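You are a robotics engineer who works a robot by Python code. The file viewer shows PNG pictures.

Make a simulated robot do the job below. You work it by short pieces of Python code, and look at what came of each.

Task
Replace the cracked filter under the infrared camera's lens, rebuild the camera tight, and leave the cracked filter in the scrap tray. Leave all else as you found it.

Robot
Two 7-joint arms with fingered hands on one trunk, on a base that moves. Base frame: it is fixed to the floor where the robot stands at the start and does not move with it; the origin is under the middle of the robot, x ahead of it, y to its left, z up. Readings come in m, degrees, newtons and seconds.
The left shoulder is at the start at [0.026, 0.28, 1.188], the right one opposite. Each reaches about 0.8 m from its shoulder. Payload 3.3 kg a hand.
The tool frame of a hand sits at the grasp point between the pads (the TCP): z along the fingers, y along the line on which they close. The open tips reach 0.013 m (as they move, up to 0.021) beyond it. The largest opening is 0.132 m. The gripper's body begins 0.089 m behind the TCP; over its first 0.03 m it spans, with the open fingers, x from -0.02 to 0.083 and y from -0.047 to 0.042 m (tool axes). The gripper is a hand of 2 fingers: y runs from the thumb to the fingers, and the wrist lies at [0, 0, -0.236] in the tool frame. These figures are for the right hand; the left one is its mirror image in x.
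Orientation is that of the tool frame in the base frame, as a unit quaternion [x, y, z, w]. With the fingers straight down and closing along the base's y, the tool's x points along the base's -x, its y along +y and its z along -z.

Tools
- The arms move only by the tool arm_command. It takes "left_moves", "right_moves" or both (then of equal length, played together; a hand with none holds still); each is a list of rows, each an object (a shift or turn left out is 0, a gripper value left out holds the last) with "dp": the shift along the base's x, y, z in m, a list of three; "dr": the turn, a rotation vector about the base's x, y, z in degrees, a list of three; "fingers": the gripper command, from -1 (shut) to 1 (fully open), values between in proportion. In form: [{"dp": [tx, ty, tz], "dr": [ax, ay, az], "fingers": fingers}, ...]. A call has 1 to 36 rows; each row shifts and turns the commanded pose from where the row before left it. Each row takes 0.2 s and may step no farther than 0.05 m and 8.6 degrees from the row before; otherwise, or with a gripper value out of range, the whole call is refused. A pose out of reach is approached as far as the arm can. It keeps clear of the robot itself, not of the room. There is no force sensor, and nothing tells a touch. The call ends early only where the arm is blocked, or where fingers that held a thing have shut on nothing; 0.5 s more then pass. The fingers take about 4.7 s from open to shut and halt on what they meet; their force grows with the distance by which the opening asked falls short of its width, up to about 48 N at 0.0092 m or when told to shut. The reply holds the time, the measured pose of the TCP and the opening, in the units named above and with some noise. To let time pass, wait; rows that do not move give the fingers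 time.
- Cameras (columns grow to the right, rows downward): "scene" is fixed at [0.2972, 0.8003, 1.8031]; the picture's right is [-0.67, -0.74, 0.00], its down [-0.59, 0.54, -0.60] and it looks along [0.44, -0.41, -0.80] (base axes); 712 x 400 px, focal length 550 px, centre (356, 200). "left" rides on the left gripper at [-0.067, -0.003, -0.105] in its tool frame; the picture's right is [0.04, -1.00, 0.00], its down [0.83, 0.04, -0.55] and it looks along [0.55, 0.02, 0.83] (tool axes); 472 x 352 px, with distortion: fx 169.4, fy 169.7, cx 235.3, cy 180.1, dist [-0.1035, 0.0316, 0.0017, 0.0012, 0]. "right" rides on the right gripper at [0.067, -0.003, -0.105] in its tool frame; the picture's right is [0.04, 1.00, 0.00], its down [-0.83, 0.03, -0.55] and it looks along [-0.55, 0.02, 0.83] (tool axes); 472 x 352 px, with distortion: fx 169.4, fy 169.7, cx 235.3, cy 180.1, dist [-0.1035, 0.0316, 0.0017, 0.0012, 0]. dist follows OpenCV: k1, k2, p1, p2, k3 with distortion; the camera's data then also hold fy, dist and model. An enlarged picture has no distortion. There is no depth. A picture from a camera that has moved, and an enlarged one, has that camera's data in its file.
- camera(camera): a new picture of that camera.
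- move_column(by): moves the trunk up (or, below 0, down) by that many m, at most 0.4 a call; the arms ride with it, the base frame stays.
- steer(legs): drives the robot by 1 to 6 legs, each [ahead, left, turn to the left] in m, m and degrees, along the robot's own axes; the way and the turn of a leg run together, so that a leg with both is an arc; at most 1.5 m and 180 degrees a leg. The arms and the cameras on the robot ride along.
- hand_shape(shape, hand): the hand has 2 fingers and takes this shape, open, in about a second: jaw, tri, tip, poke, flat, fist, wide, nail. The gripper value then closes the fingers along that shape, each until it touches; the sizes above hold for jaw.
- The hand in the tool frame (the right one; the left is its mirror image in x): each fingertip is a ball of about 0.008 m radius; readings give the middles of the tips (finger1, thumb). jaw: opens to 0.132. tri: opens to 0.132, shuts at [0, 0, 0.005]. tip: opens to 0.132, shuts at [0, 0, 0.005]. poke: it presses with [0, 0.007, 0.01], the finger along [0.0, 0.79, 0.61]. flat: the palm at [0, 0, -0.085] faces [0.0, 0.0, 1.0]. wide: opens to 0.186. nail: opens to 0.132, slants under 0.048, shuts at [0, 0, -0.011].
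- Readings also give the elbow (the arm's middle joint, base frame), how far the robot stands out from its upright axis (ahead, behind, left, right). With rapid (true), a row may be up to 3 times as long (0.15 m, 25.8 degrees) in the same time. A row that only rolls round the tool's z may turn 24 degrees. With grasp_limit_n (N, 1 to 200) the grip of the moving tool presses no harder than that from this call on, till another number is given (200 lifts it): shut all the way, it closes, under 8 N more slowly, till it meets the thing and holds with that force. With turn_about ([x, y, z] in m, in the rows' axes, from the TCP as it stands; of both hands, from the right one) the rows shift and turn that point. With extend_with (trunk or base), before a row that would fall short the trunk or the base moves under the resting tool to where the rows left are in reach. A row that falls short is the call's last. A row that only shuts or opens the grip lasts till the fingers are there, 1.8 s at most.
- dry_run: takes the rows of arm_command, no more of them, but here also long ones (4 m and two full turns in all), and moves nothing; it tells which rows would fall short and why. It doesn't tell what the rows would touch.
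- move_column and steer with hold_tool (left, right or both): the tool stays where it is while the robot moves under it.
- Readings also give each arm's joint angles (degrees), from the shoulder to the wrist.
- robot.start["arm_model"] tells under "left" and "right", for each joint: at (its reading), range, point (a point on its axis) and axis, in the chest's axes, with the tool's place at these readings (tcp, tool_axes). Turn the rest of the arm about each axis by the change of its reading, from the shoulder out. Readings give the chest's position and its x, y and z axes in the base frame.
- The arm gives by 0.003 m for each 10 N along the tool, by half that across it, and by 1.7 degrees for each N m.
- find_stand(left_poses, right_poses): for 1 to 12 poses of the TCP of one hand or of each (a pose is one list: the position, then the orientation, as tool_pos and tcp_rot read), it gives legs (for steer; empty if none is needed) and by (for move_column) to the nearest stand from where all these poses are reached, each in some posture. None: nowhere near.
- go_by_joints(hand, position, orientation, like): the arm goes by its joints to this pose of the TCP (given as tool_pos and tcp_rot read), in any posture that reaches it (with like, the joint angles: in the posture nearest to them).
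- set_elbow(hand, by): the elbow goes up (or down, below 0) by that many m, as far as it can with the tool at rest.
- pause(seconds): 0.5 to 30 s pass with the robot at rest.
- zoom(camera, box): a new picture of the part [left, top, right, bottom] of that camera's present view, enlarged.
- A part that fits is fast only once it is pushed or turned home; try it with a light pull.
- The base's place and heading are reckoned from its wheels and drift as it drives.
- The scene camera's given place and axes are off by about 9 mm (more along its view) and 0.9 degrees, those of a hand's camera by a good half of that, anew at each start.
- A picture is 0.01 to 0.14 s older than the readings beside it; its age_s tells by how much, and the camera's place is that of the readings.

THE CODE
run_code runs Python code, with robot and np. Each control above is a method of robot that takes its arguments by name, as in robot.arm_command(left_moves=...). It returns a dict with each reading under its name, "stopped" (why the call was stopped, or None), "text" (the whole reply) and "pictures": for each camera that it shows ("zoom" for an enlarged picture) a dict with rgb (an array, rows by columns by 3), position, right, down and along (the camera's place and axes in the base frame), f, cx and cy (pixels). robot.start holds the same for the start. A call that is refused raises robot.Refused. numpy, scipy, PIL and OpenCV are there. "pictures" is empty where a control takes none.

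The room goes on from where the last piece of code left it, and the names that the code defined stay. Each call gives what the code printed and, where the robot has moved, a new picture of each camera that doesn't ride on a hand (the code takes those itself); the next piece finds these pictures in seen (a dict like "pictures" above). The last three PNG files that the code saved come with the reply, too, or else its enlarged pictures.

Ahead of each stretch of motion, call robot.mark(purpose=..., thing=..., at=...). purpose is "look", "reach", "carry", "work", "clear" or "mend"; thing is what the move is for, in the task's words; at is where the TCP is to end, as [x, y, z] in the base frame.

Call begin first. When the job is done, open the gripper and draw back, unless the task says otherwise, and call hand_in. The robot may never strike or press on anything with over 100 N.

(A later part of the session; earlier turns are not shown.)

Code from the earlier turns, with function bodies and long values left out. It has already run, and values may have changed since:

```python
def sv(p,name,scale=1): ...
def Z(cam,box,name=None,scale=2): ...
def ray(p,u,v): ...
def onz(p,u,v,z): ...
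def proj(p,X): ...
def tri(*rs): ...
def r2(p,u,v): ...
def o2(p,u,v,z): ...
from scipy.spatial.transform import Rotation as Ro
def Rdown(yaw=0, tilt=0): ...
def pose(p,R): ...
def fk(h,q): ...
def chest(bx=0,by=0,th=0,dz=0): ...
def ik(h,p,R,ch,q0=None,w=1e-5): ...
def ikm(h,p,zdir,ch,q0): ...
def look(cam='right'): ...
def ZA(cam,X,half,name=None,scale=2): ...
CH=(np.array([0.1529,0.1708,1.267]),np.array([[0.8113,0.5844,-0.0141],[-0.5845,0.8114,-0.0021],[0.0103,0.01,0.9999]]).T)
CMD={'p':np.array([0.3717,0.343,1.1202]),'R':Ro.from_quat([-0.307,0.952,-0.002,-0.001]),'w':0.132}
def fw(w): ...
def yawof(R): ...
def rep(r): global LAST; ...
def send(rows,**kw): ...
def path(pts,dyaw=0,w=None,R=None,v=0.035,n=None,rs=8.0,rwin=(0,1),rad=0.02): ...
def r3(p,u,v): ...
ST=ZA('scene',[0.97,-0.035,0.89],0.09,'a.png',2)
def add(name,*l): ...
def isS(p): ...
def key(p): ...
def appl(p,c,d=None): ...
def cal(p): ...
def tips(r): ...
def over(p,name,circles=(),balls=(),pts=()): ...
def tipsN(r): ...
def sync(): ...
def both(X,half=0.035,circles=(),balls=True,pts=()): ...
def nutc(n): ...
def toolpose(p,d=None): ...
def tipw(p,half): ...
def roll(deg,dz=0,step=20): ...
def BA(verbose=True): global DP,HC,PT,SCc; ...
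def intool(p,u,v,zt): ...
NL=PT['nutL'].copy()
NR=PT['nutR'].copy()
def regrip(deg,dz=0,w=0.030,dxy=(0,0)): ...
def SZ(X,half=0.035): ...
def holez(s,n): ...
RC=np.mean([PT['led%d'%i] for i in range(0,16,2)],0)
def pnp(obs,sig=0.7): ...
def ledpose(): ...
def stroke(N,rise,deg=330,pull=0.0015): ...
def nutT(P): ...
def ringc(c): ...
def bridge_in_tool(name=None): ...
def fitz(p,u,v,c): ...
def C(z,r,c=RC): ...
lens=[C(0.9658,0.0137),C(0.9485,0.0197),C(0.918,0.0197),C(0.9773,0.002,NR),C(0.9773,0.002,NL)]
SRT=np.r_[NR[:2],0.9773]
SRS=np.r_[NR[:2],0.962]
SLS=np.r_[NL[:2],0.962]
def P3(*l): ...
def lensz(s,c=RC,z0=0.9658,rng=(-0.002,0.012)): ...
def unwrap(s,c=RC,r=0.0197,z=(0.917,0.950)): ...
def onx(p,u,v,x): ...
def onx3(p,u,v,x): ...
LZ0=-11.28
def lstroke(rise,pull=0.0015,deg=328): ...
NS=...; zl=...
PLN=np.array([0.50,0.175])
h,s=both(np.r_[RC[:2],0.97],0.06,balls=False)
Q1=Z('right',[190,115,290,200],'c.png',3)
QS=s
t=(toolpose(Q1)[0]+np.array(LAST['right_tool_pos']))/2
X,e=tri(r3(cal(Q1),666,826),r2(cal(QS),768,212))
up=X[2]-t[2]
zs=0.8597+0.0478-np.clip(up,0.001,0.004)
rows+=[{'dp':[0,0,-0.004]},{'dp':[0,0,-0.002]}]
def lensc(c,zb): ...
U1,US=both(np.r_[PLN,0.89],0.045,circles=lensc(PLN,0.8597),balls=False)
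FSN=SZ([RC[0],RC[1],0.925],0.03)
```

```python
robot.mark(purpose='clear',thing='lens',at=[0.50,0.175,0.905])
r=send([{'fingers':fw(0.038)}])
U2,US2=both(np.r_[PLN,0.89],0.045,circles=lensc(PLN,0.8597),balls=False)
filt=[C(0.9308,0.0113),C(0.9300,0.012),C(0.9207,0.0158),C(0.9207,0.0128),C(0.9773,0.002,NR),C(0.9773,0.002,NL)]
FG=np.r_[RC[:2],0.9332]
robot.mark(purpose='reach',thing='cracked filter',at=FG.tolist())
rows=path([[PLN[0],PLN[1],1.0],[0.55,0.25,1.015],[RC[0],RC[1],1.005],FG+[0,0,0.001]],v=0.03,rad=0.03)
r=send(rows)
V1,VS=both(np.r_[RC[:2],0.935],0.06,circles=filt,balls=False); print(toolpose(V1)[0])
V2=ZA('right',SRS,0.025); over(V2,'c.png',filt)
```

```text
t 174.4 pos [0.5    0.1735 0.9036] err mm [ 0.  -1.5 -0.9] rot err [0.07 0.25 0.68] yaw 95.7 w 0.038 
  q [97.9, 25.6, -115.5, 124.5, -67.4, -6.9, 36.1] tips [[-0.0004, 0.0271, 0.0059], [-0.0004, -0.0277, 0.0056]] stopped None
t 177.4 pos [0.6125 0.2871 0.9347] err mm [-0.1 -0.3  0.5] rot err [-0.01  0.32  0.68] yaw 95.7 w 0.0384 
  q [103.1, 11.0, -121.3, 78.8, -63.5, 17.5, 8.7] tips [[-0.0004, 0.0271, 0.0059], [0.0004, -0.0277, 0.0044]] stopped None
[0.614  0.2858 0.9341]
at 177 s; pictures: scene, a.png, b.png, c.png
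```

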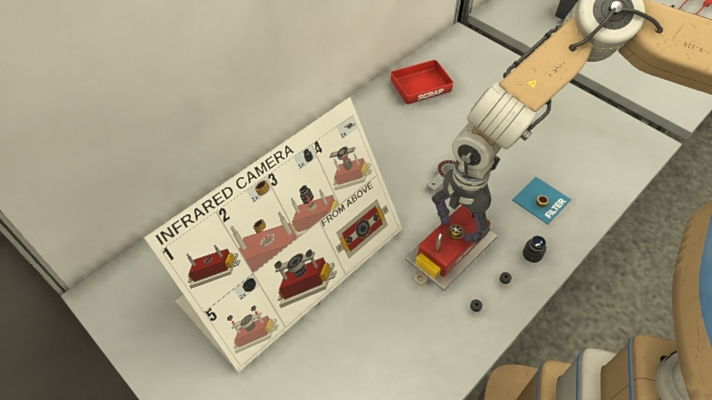

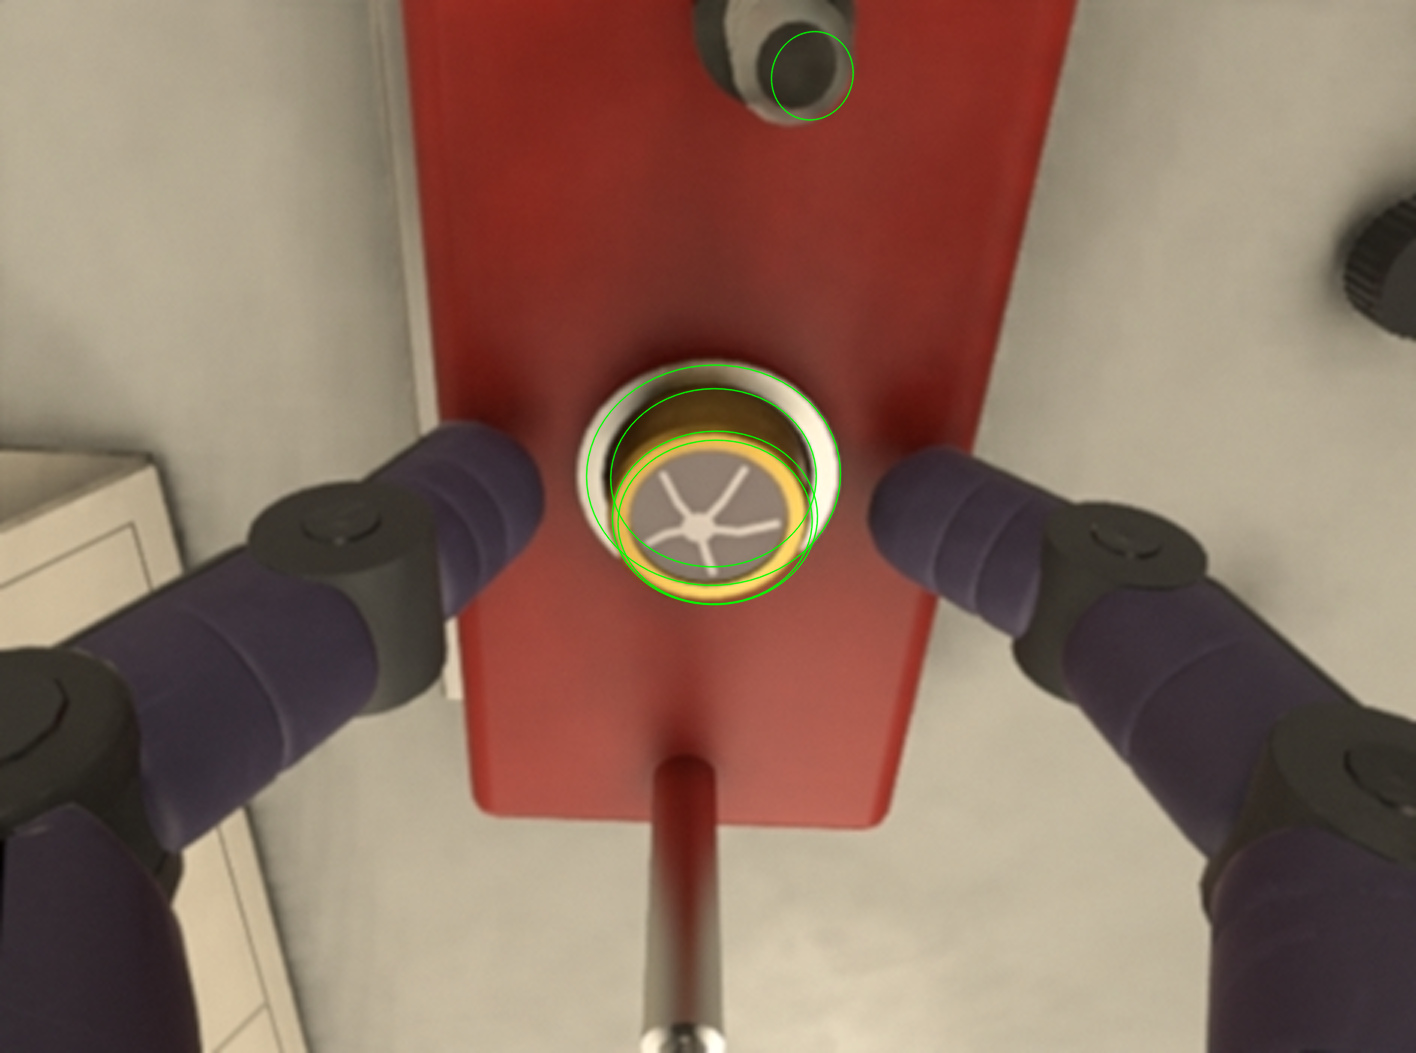

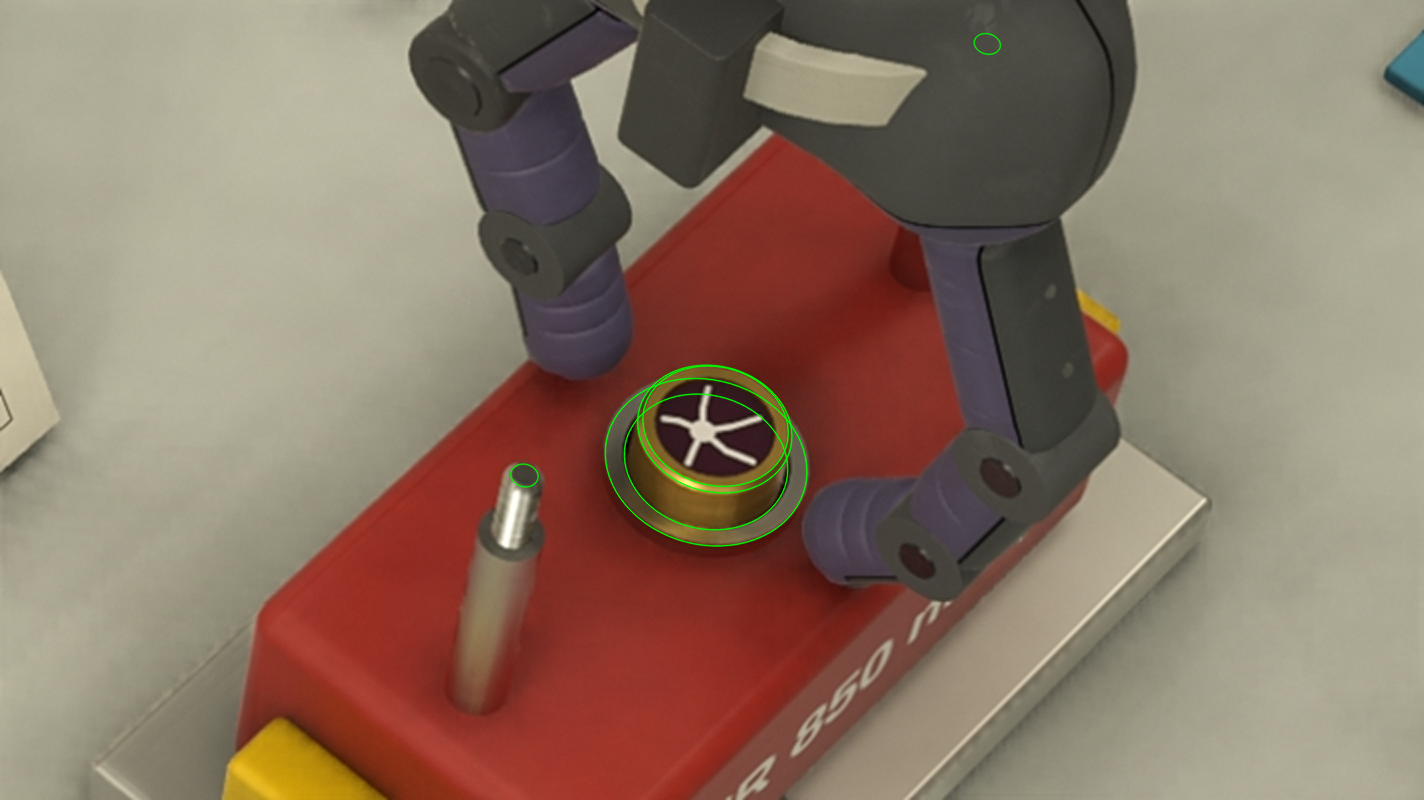

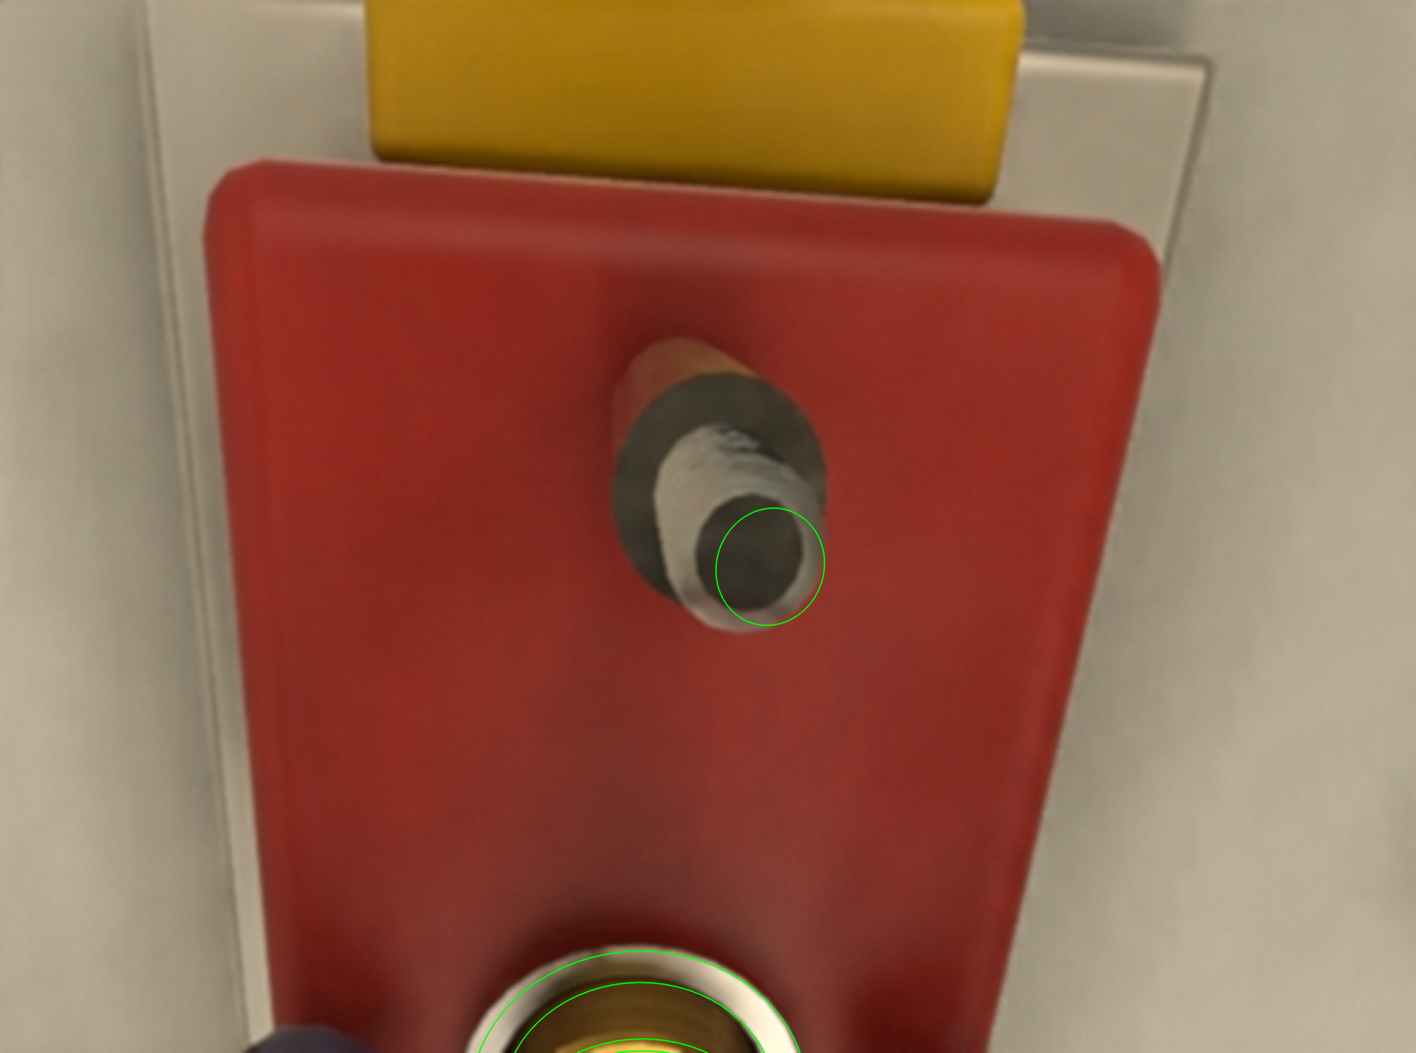

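```python
FT=np.r_[RC[:2],0.9308]
t,R=P3((V2,SRT,749,553),(V2,SRS,720,489),(V1,SLS,683,1043),(V1,PT['brd'],150,457),(V1,PT['brdi'],132,523),(V2,PT['plR1'],1208,68),(V1,FT,710,523))
print((t-FG)*1000); CMD['p']=t.copy()
d=FG+[0,0,-0.0008]-t
r=send([{'dp':d.tolist(),'fingers':fw(0.031)},{'fingers':-1}],grasp_limit_n=10)
FREF=Z('right',[195,135,285,202]); print(toolpose(FREF)[0]); sv(FREF,'c.png',3)
robot.mark(purpose='carry',thing='cracked filter',at=[0.985,0.005,0.875])
r=send([{'dp':[0,0,z]} for z in (0.002,0.004,0.005)])
h,s=both(np.r_[RC[:2],0.935],0.035,circles=filt,balls=False)
```

```text
pnp n 7 rms 1.51 d [-0.8  0.3  0.6  1.4 -0.3  1.2]
[ 0.5507 -1.1106  1.6136]
t 178.8 pos [0.6123 0.2871 0.933 ] err mm [-0.3 -0.3  0.6] rot err [0.06 0.41 0.68] yaw 95.7 w 0.023 
  q [102.8, 10.9, -121.4, 78.6, -63.3, 17.4, 8.7] tips [[0.0, 0.0182, 0.0037], [-0.0002, -0.0184, 0.0037]] stopped None
[0.6129 0.2882 0.9318]
t 179.8 pos [0.6118 0.2878 0.9436] err mm [-0.8  0.4  0.2] rot err [0.07 0.25 0.68] yaw 95.7 w 0.0217 
  q [104.1, 11.3, -120.6, 79.7, -64.3, 17.9, 9.1] tips [[0.0004, 0.0171, 0.0054], [-0.0002, -0.0184, 0.0037]] stopped None
at 180 s; pictures: scene, c.png, a.png, b.png
```

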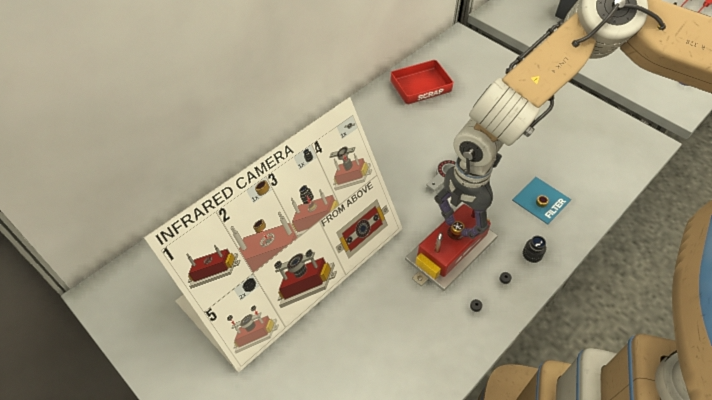

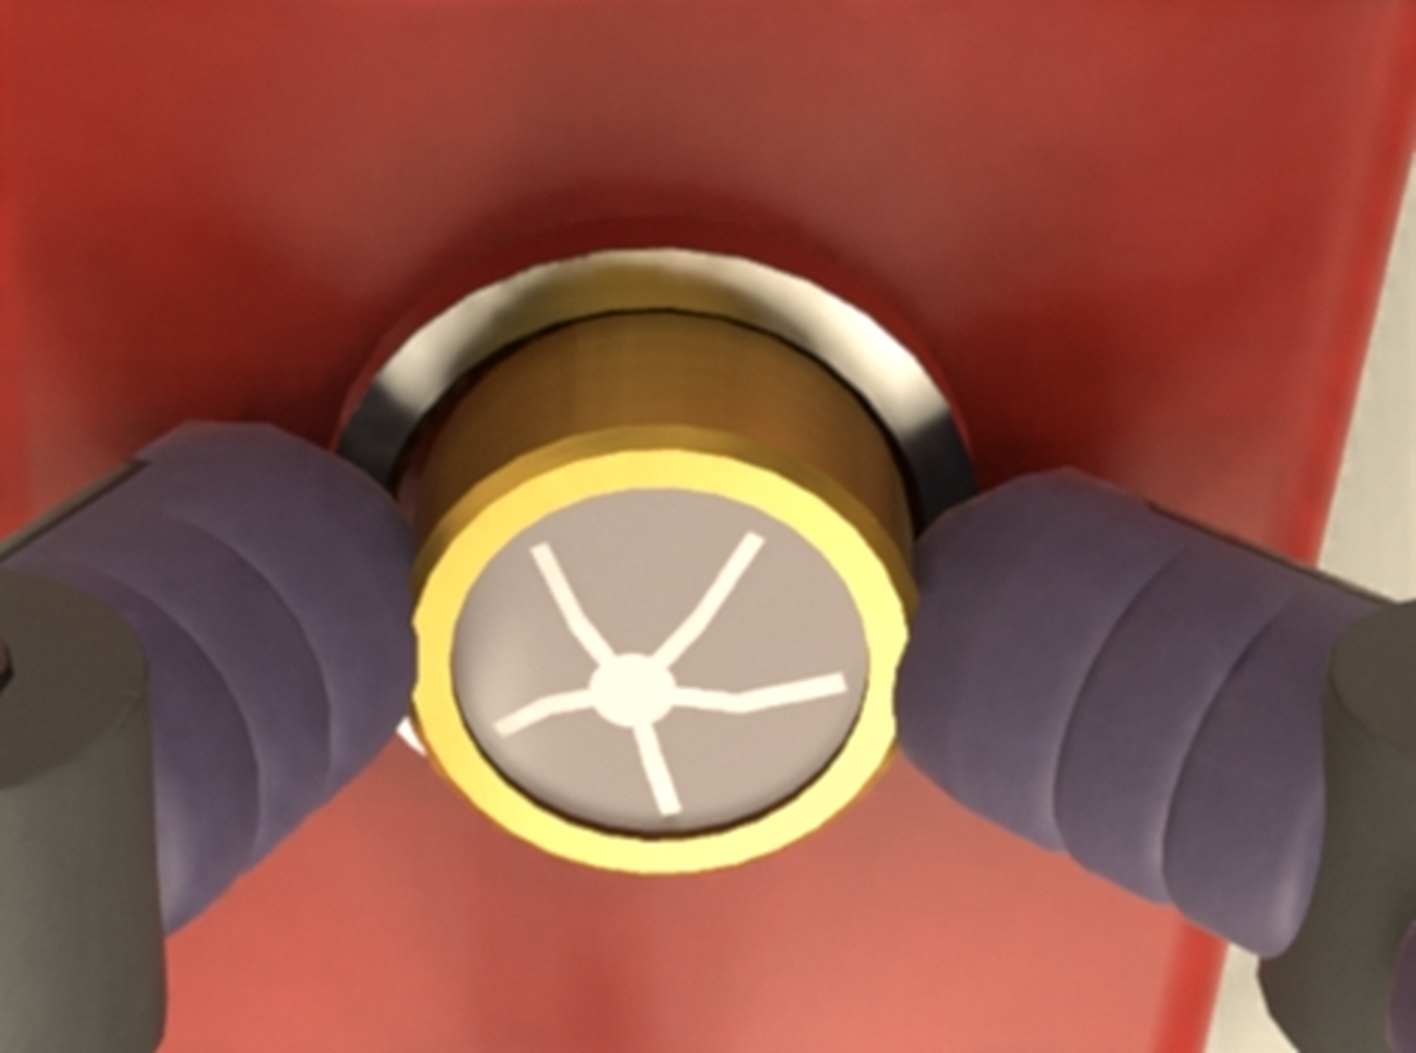

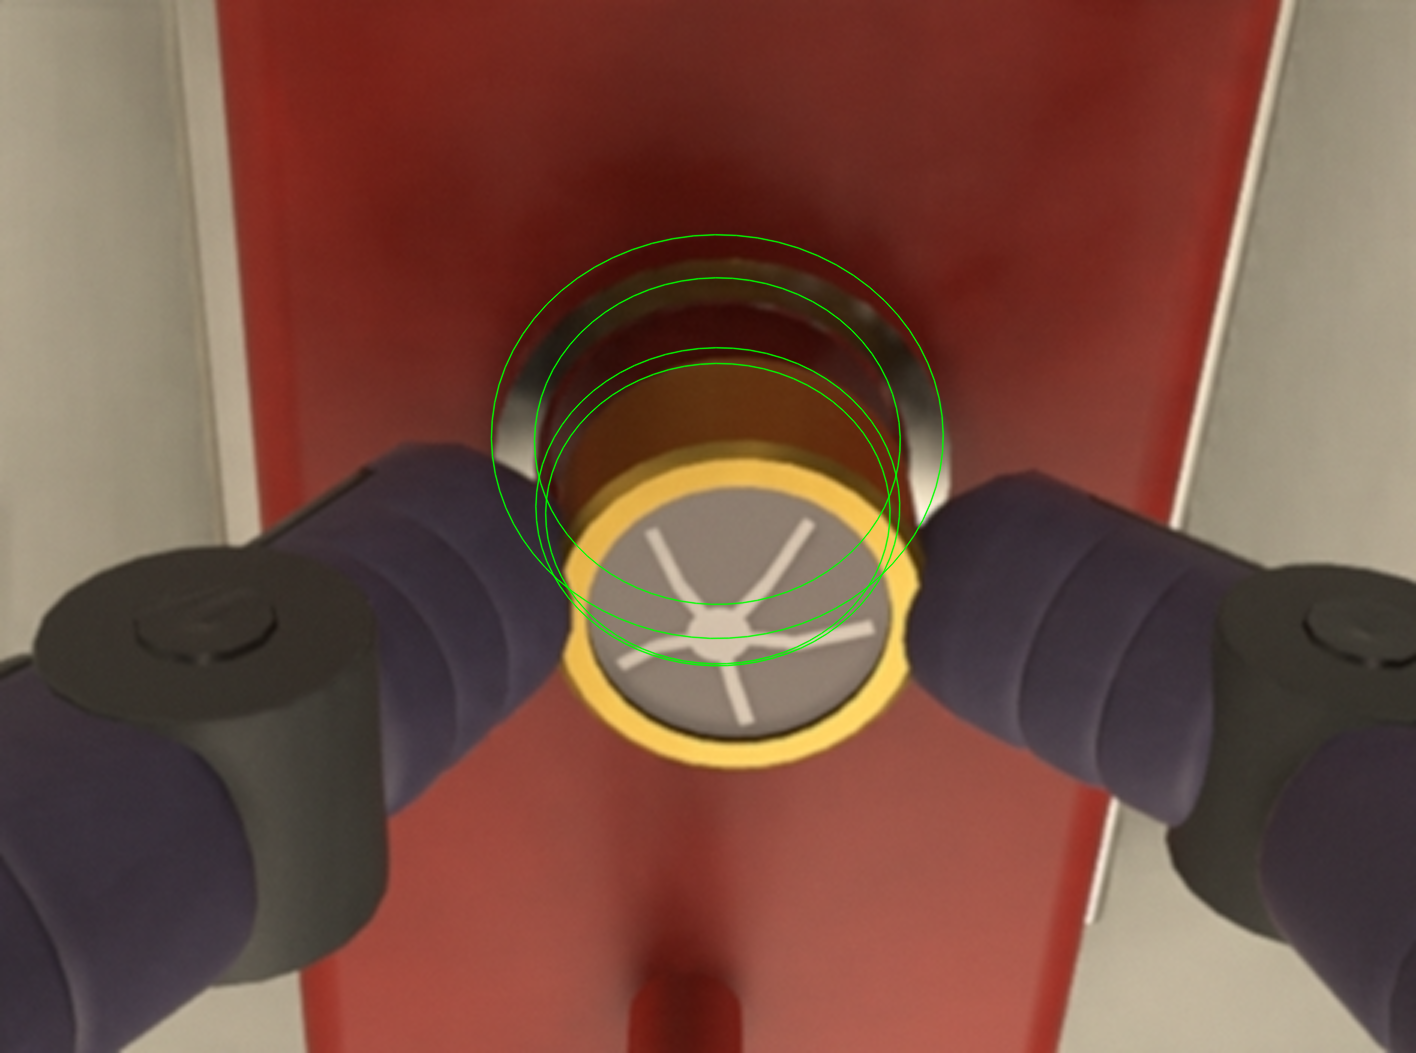

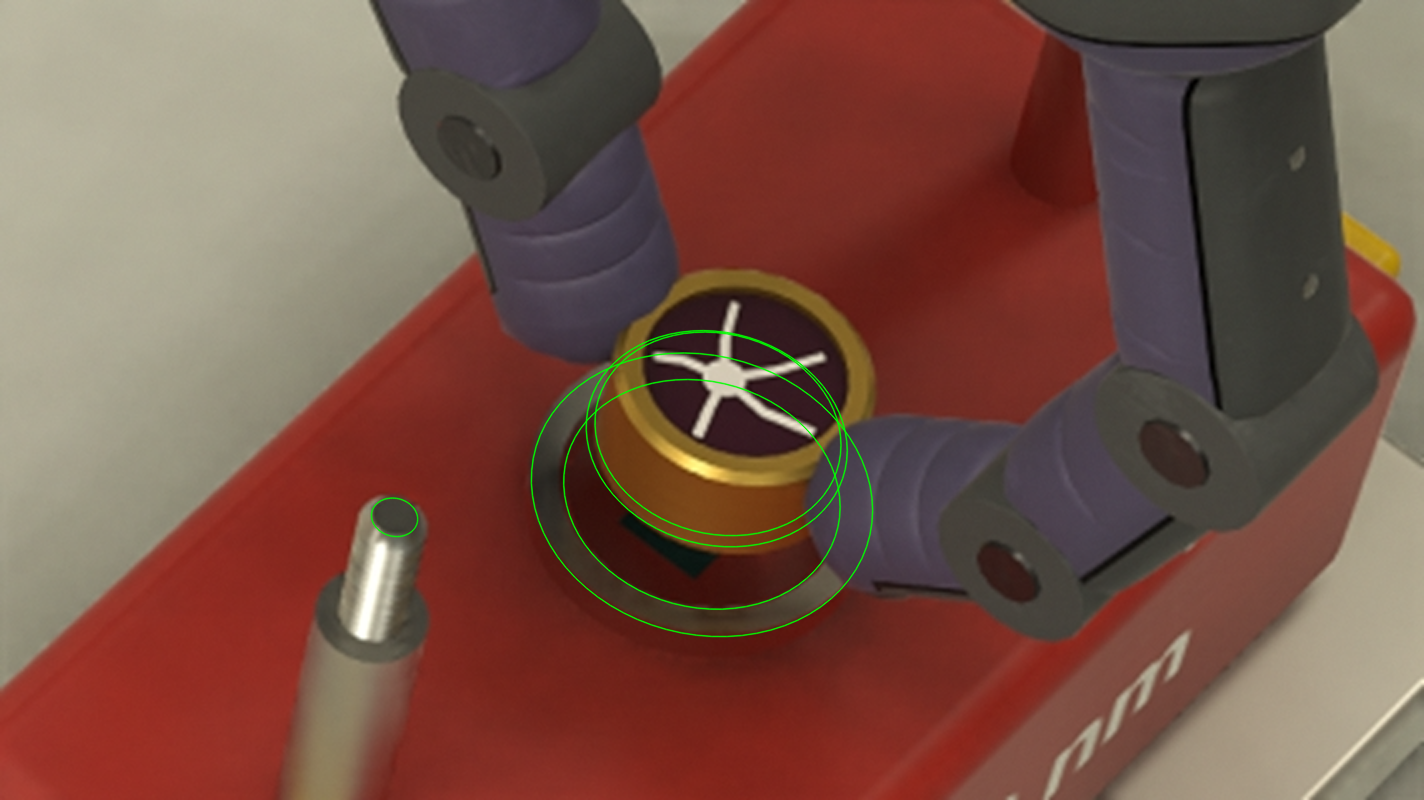

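```python
TR=np.mean([PT[k] for k in ('tNL','tNR','tFL','tFR')],0); ax=PT['tFL']+PT['tFR']-PT['tNL']-PT['tNR']; hd=np.degrees(np.arctan2(ax[1],ax[0])); print(TR,hd,[PT[k] for k in ('tNL','tNR','tFL','tFR')])
def Rtray(tl,h=-8): return Ro.from_euler('z',h,degrees=True)*Rdown(180,tl)
TT=np.array([TR[0]-0.008,TR[1]+0.002,0.884])
for tl in (30,35,40,45):
    c=CMD['p']
    rows=path([[c[0],c[1],1.01],[0.80,0.12,1.0],TT+[-0.03,0.004,0.06],TT],R=Rtray(tl),rwin=(0.12,0.85),v=0.035,rad=0.04)
    print(tl,len(rows),robot.dry_run(right_moves=rows)['text'], ik('right',TT,Rtray(tl),CH,LAST['right_joint angles'])[:2])
```

```text
[ 0.9976 -0.0022  0.8882] -18.132315511319618 [array([0.9701, 0.0729, 0.8894]), array([ 0.9349, -0.0478,  0.8879]), array([1.0607, 0.0427, 0.8885]), array([ 1.0246, -0.0766,  0.8872])]
30 21 right hand would fall short: row 20, 21 (row 20: joint 3 at its end (1 is at the shoulder); short by 0.014 m and 0.0 degrees; the last pose is in reach with the trunk moved by -0.05 m; with extend_with the robot looks for a place from which the rows are in reach)
right fingertips at the last pose, as now bent (base frame): [[0.99, -0.017, 0.879], [0.994, 0.018, 0.88]] (array([  76.931 ,   27.8897, -146.    ,   11.9865,  -29.5157,   25.8467,
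       -111.3734]), np.float64(0.017016836411766507))
35 21 right hand would fall short: row 21 (row 21: joint 3 at its end (1 is at the shoulder); short by 0.007 m and 0.0 degrees; another posture of the arm reaches the last pose; with extend_with the robot looks for a place from which the rows are in reach)
right fingertips at the last pose, as now bent (base frame): [[0.99, -0.017, 0.879], [0.994, 0.018, 0.88]] (array([  75.5014,   27.1474, -146.    ,   11.846 ,  -27.8971,   21.0999,
       -109.7827]), np.float64(0.00540620357211875))
40 21 every row is in reach
right fingertips at the last pose, as now bent (base frame): [[0.99, -0.017, 0.88], [0.994, 0.018, 0.88]] (array([  80.5659,   31.1442, -145.9914,   27.5252,  -26.2076,    6.7763,
       -107.3246]), np.float64(9.108399813128983e-06))
45 21 every row is in reach
right fingertips at the last pose, as now bent (base frame): [[0.991, -0.017, 0.88], [0.995, 0.018, 0.88]] (array([  82.8103,   33.7506, -145.9996,   37.7099,  -24.4785,   -5.1717,
       -105.6878]), np.float64(4.278466395495841e-06))
at 180 s; pictures: scene
```

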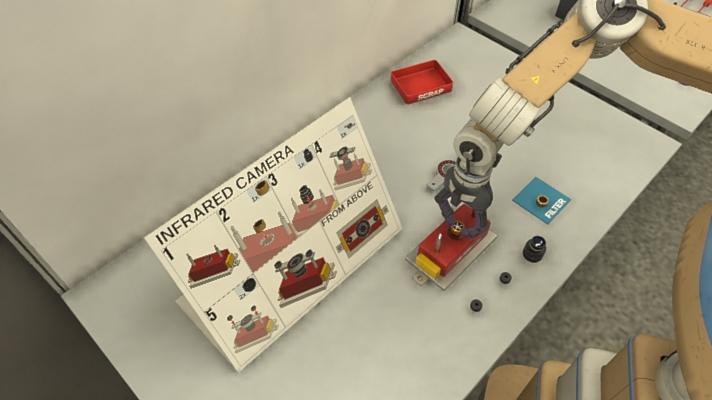

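```python
c=CMD['p']; TT[2]=0.8835
rows=path([[c[0],c[1],1.01],[0.80,0.12,1.0],TT+[-0.025,0.004,0.06],TT+[0,0,0.005]],R=Rtray(42,-12),rwin=(0.12,0.85),v=0.035,rad=0.04)+[{'dp':[0,0,-0.005]}]
r=send(rows)
h,s=both(TT,0.07,balls=False)
SEAT=SZ([RC[0],RC[1],0.925],0.03); over(SEAT,'c.png',filt[2:])
```

```text
t 184.7 pos [ 0.9905 -0.      0.8823] err mm [ 0.9  0.2 -1.2] rot err [-0.36  0.21  0.17] yaw 168.5 w 0.0223 
  q [77.3, 32.4, -123.9, 24.9, -34.8, -4.9, -122.2] tips [[0.0004, 0.0172, 0.0039], [-0.0002, -0.0184, 0.0037]] stopped None
at 185 s; pictures: scene, a.png, b.png, c.png
```

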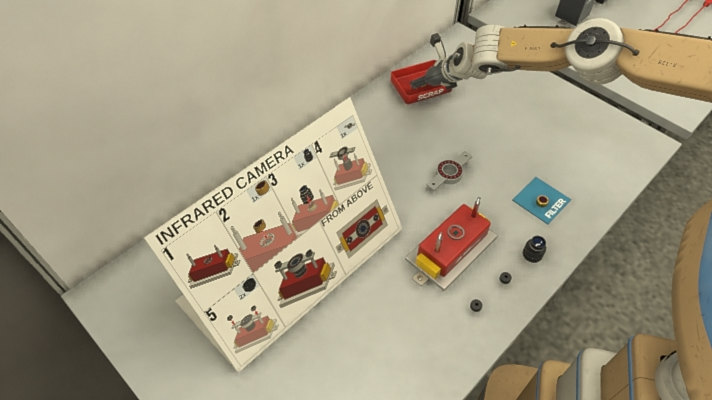

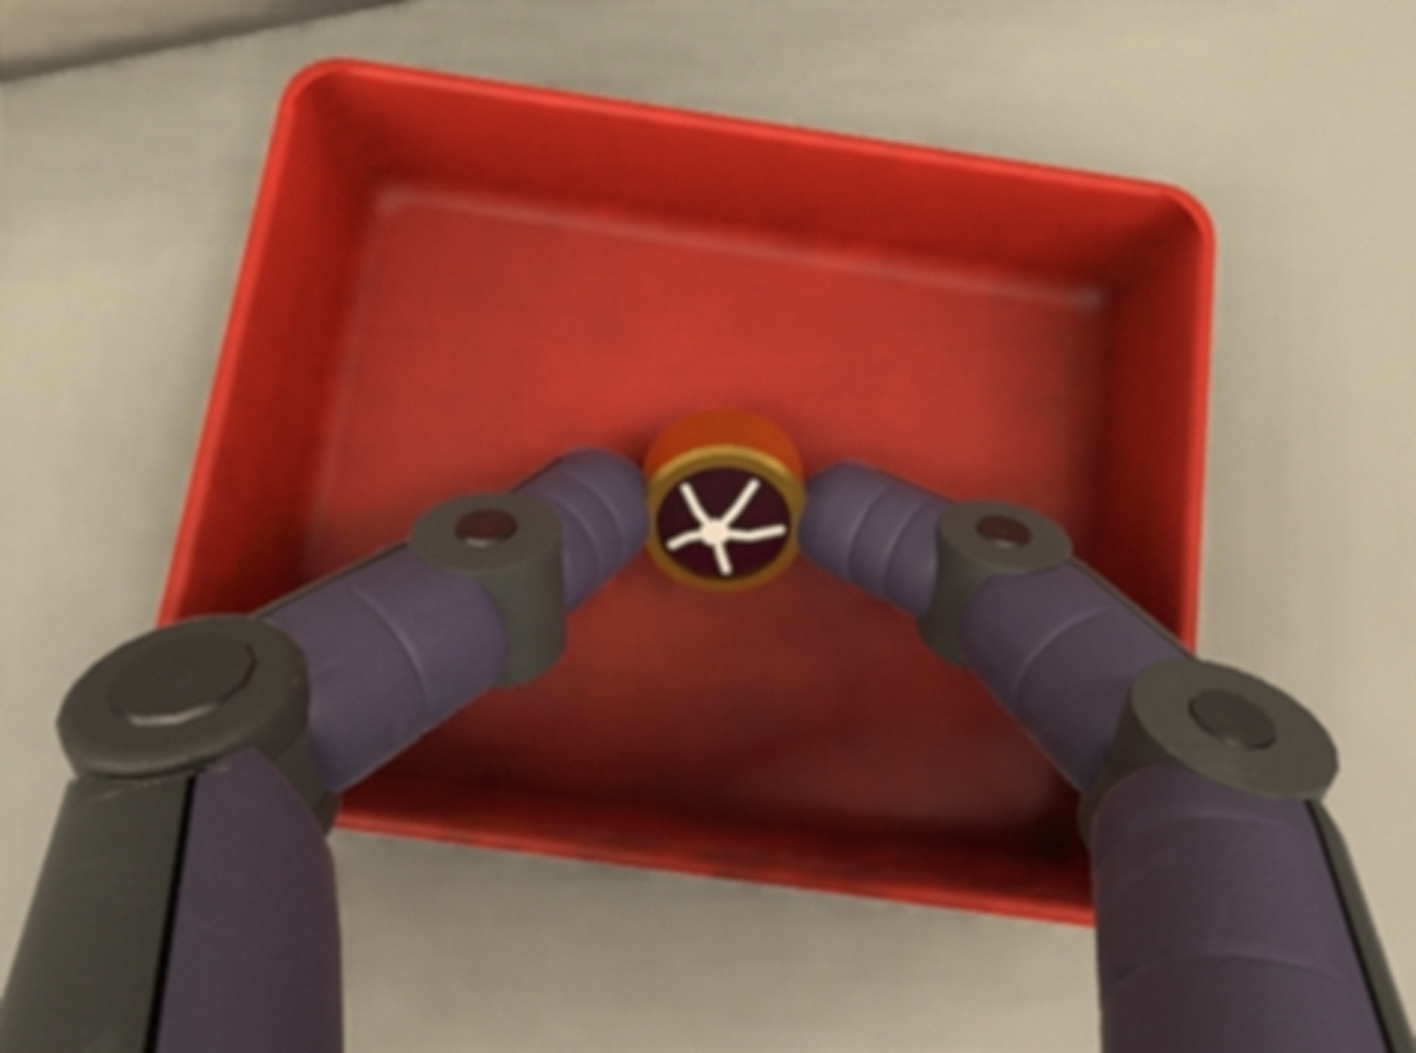

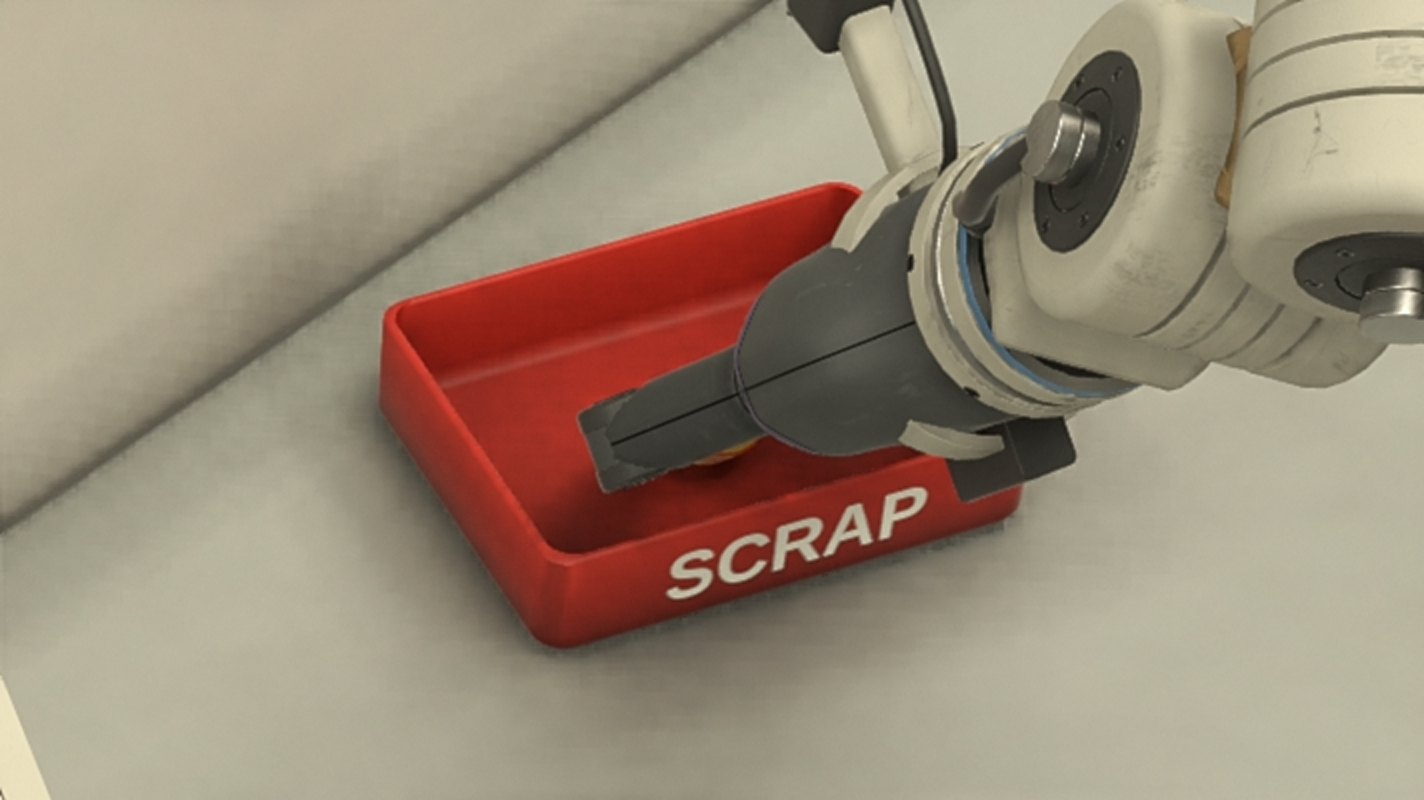

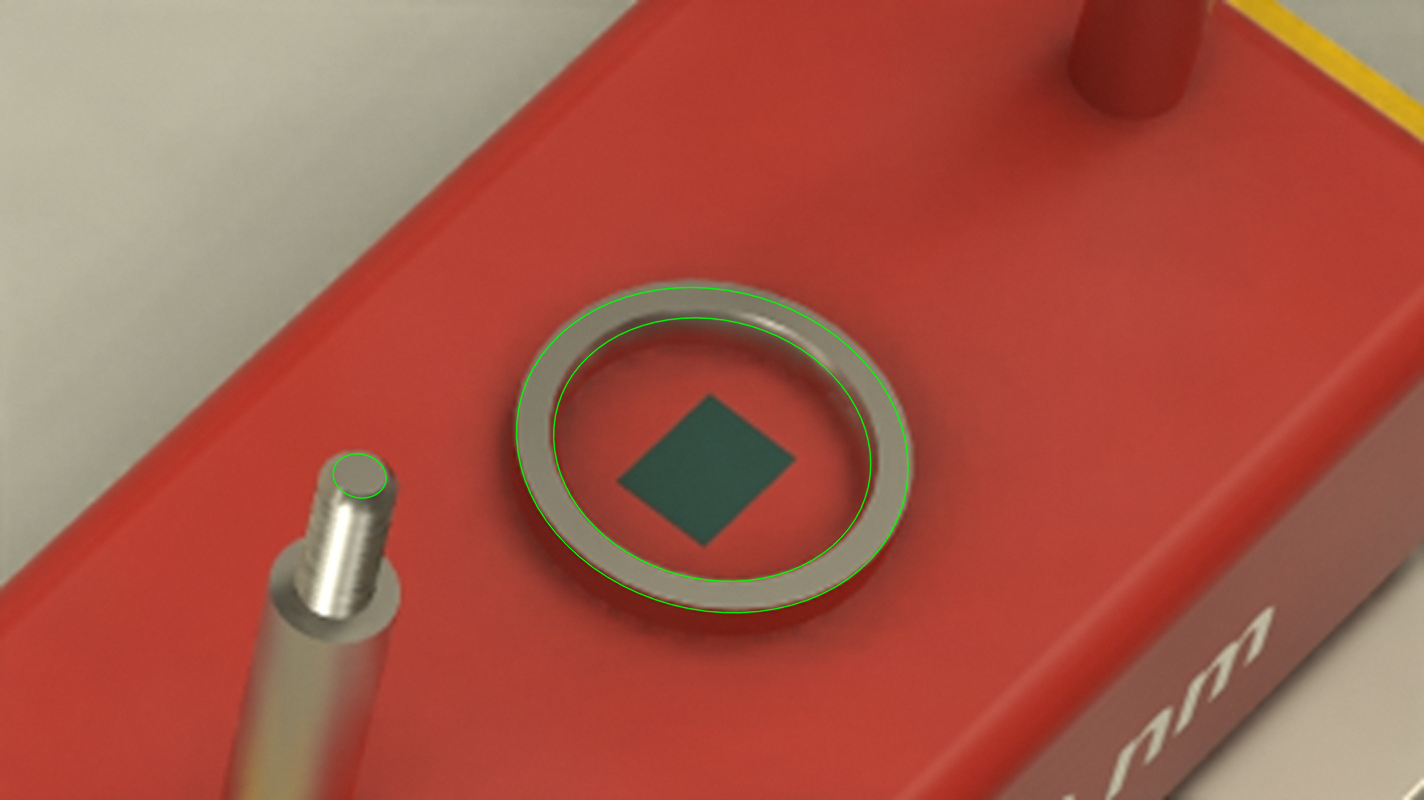

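```python
print(tri(r3(cal(h),303,78),r2(cal(ST),385,315)),tri(r3(cal(h),1195,207),r2(cal(ST),862,185)))
r=send([{'dp':[0,0,-0.0015]},{'fingers':fw(0.036)}])
ZA('right',TT,0.07,'c.png',3)
NF=PT['filt'].copy(); print(NF)
robot.mark(purpose='reach',thing='new filter',at=[NF[0],NF[1],0.877])
c=CMD['p']
rows=path([c+[-0.025,0.004,0.065],[0.75,0.03,0.96],[NF[0]+0.012,NF[1],0.935],[NF[0],NF[1],0.915],[NF[0],NF[1],0.890]],R=Rdown(94.6),rwin=(0.1,0.8),v=0.035,rad=0.04)
d=robot.dry_run(right_moves=rows)['text']; print(len(rows),d)
if 'short' not in d:
    r=send(rows)
    nf=[C(0.8745,0.0113,NF),C(0.8615,0.012,NF)]
    W1,WS=both(NF,0.04,circles=nf,balls=False); print(toolpose(W1)[0])
```

```text
(array([1.0587, 0.0439, 0.8915]), [8.04363389311021e-05, 8.043633893106778e-05]) (array([ 1.0253, -0.0762,  0.8863]), [0.00040563712867496286, 0.0004056371286747814])
t 186.2 pos [ 0.9908 -0.0006  0.8813] err mm [ 1.2 -0.4 -0.7] rot err [-0.36  0.21  0.17] yaw 168.5 w 0.0354 
  q [76.9, 32.0, -123.9, 24.3, -34.6, -4.7, -122.2] tips [[-0.0004, 0.0251, 0.0051], [0.0006, -0.0257, 0.0049]] stopped None
[0.568  0.0609 0.8743]
19 every row is in reach
right fingertips at the last pose, as now bent (base frame): [[0.543, 0.059, 0.885], [0.594, 0.064, 0.885]]
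t 190.5 pos [0.5669 0.0612 0.8916] err mm [-1.1  0.3  1.6] rot err [0.07 0.25 0.18] yaw 94.8 w 0.0354 
  q [96.9, 54.4, -119.0, 126.9, -68.2, -11.0, 10.3] tips [[-0.0004, 0.0251, 0.0051], [0.0006, -0.0257, 0.0049]] stopped None
[0.5691 0.0611 0.8903]
at 191 s; pictures: scene, c.png, a.png, b.png
```

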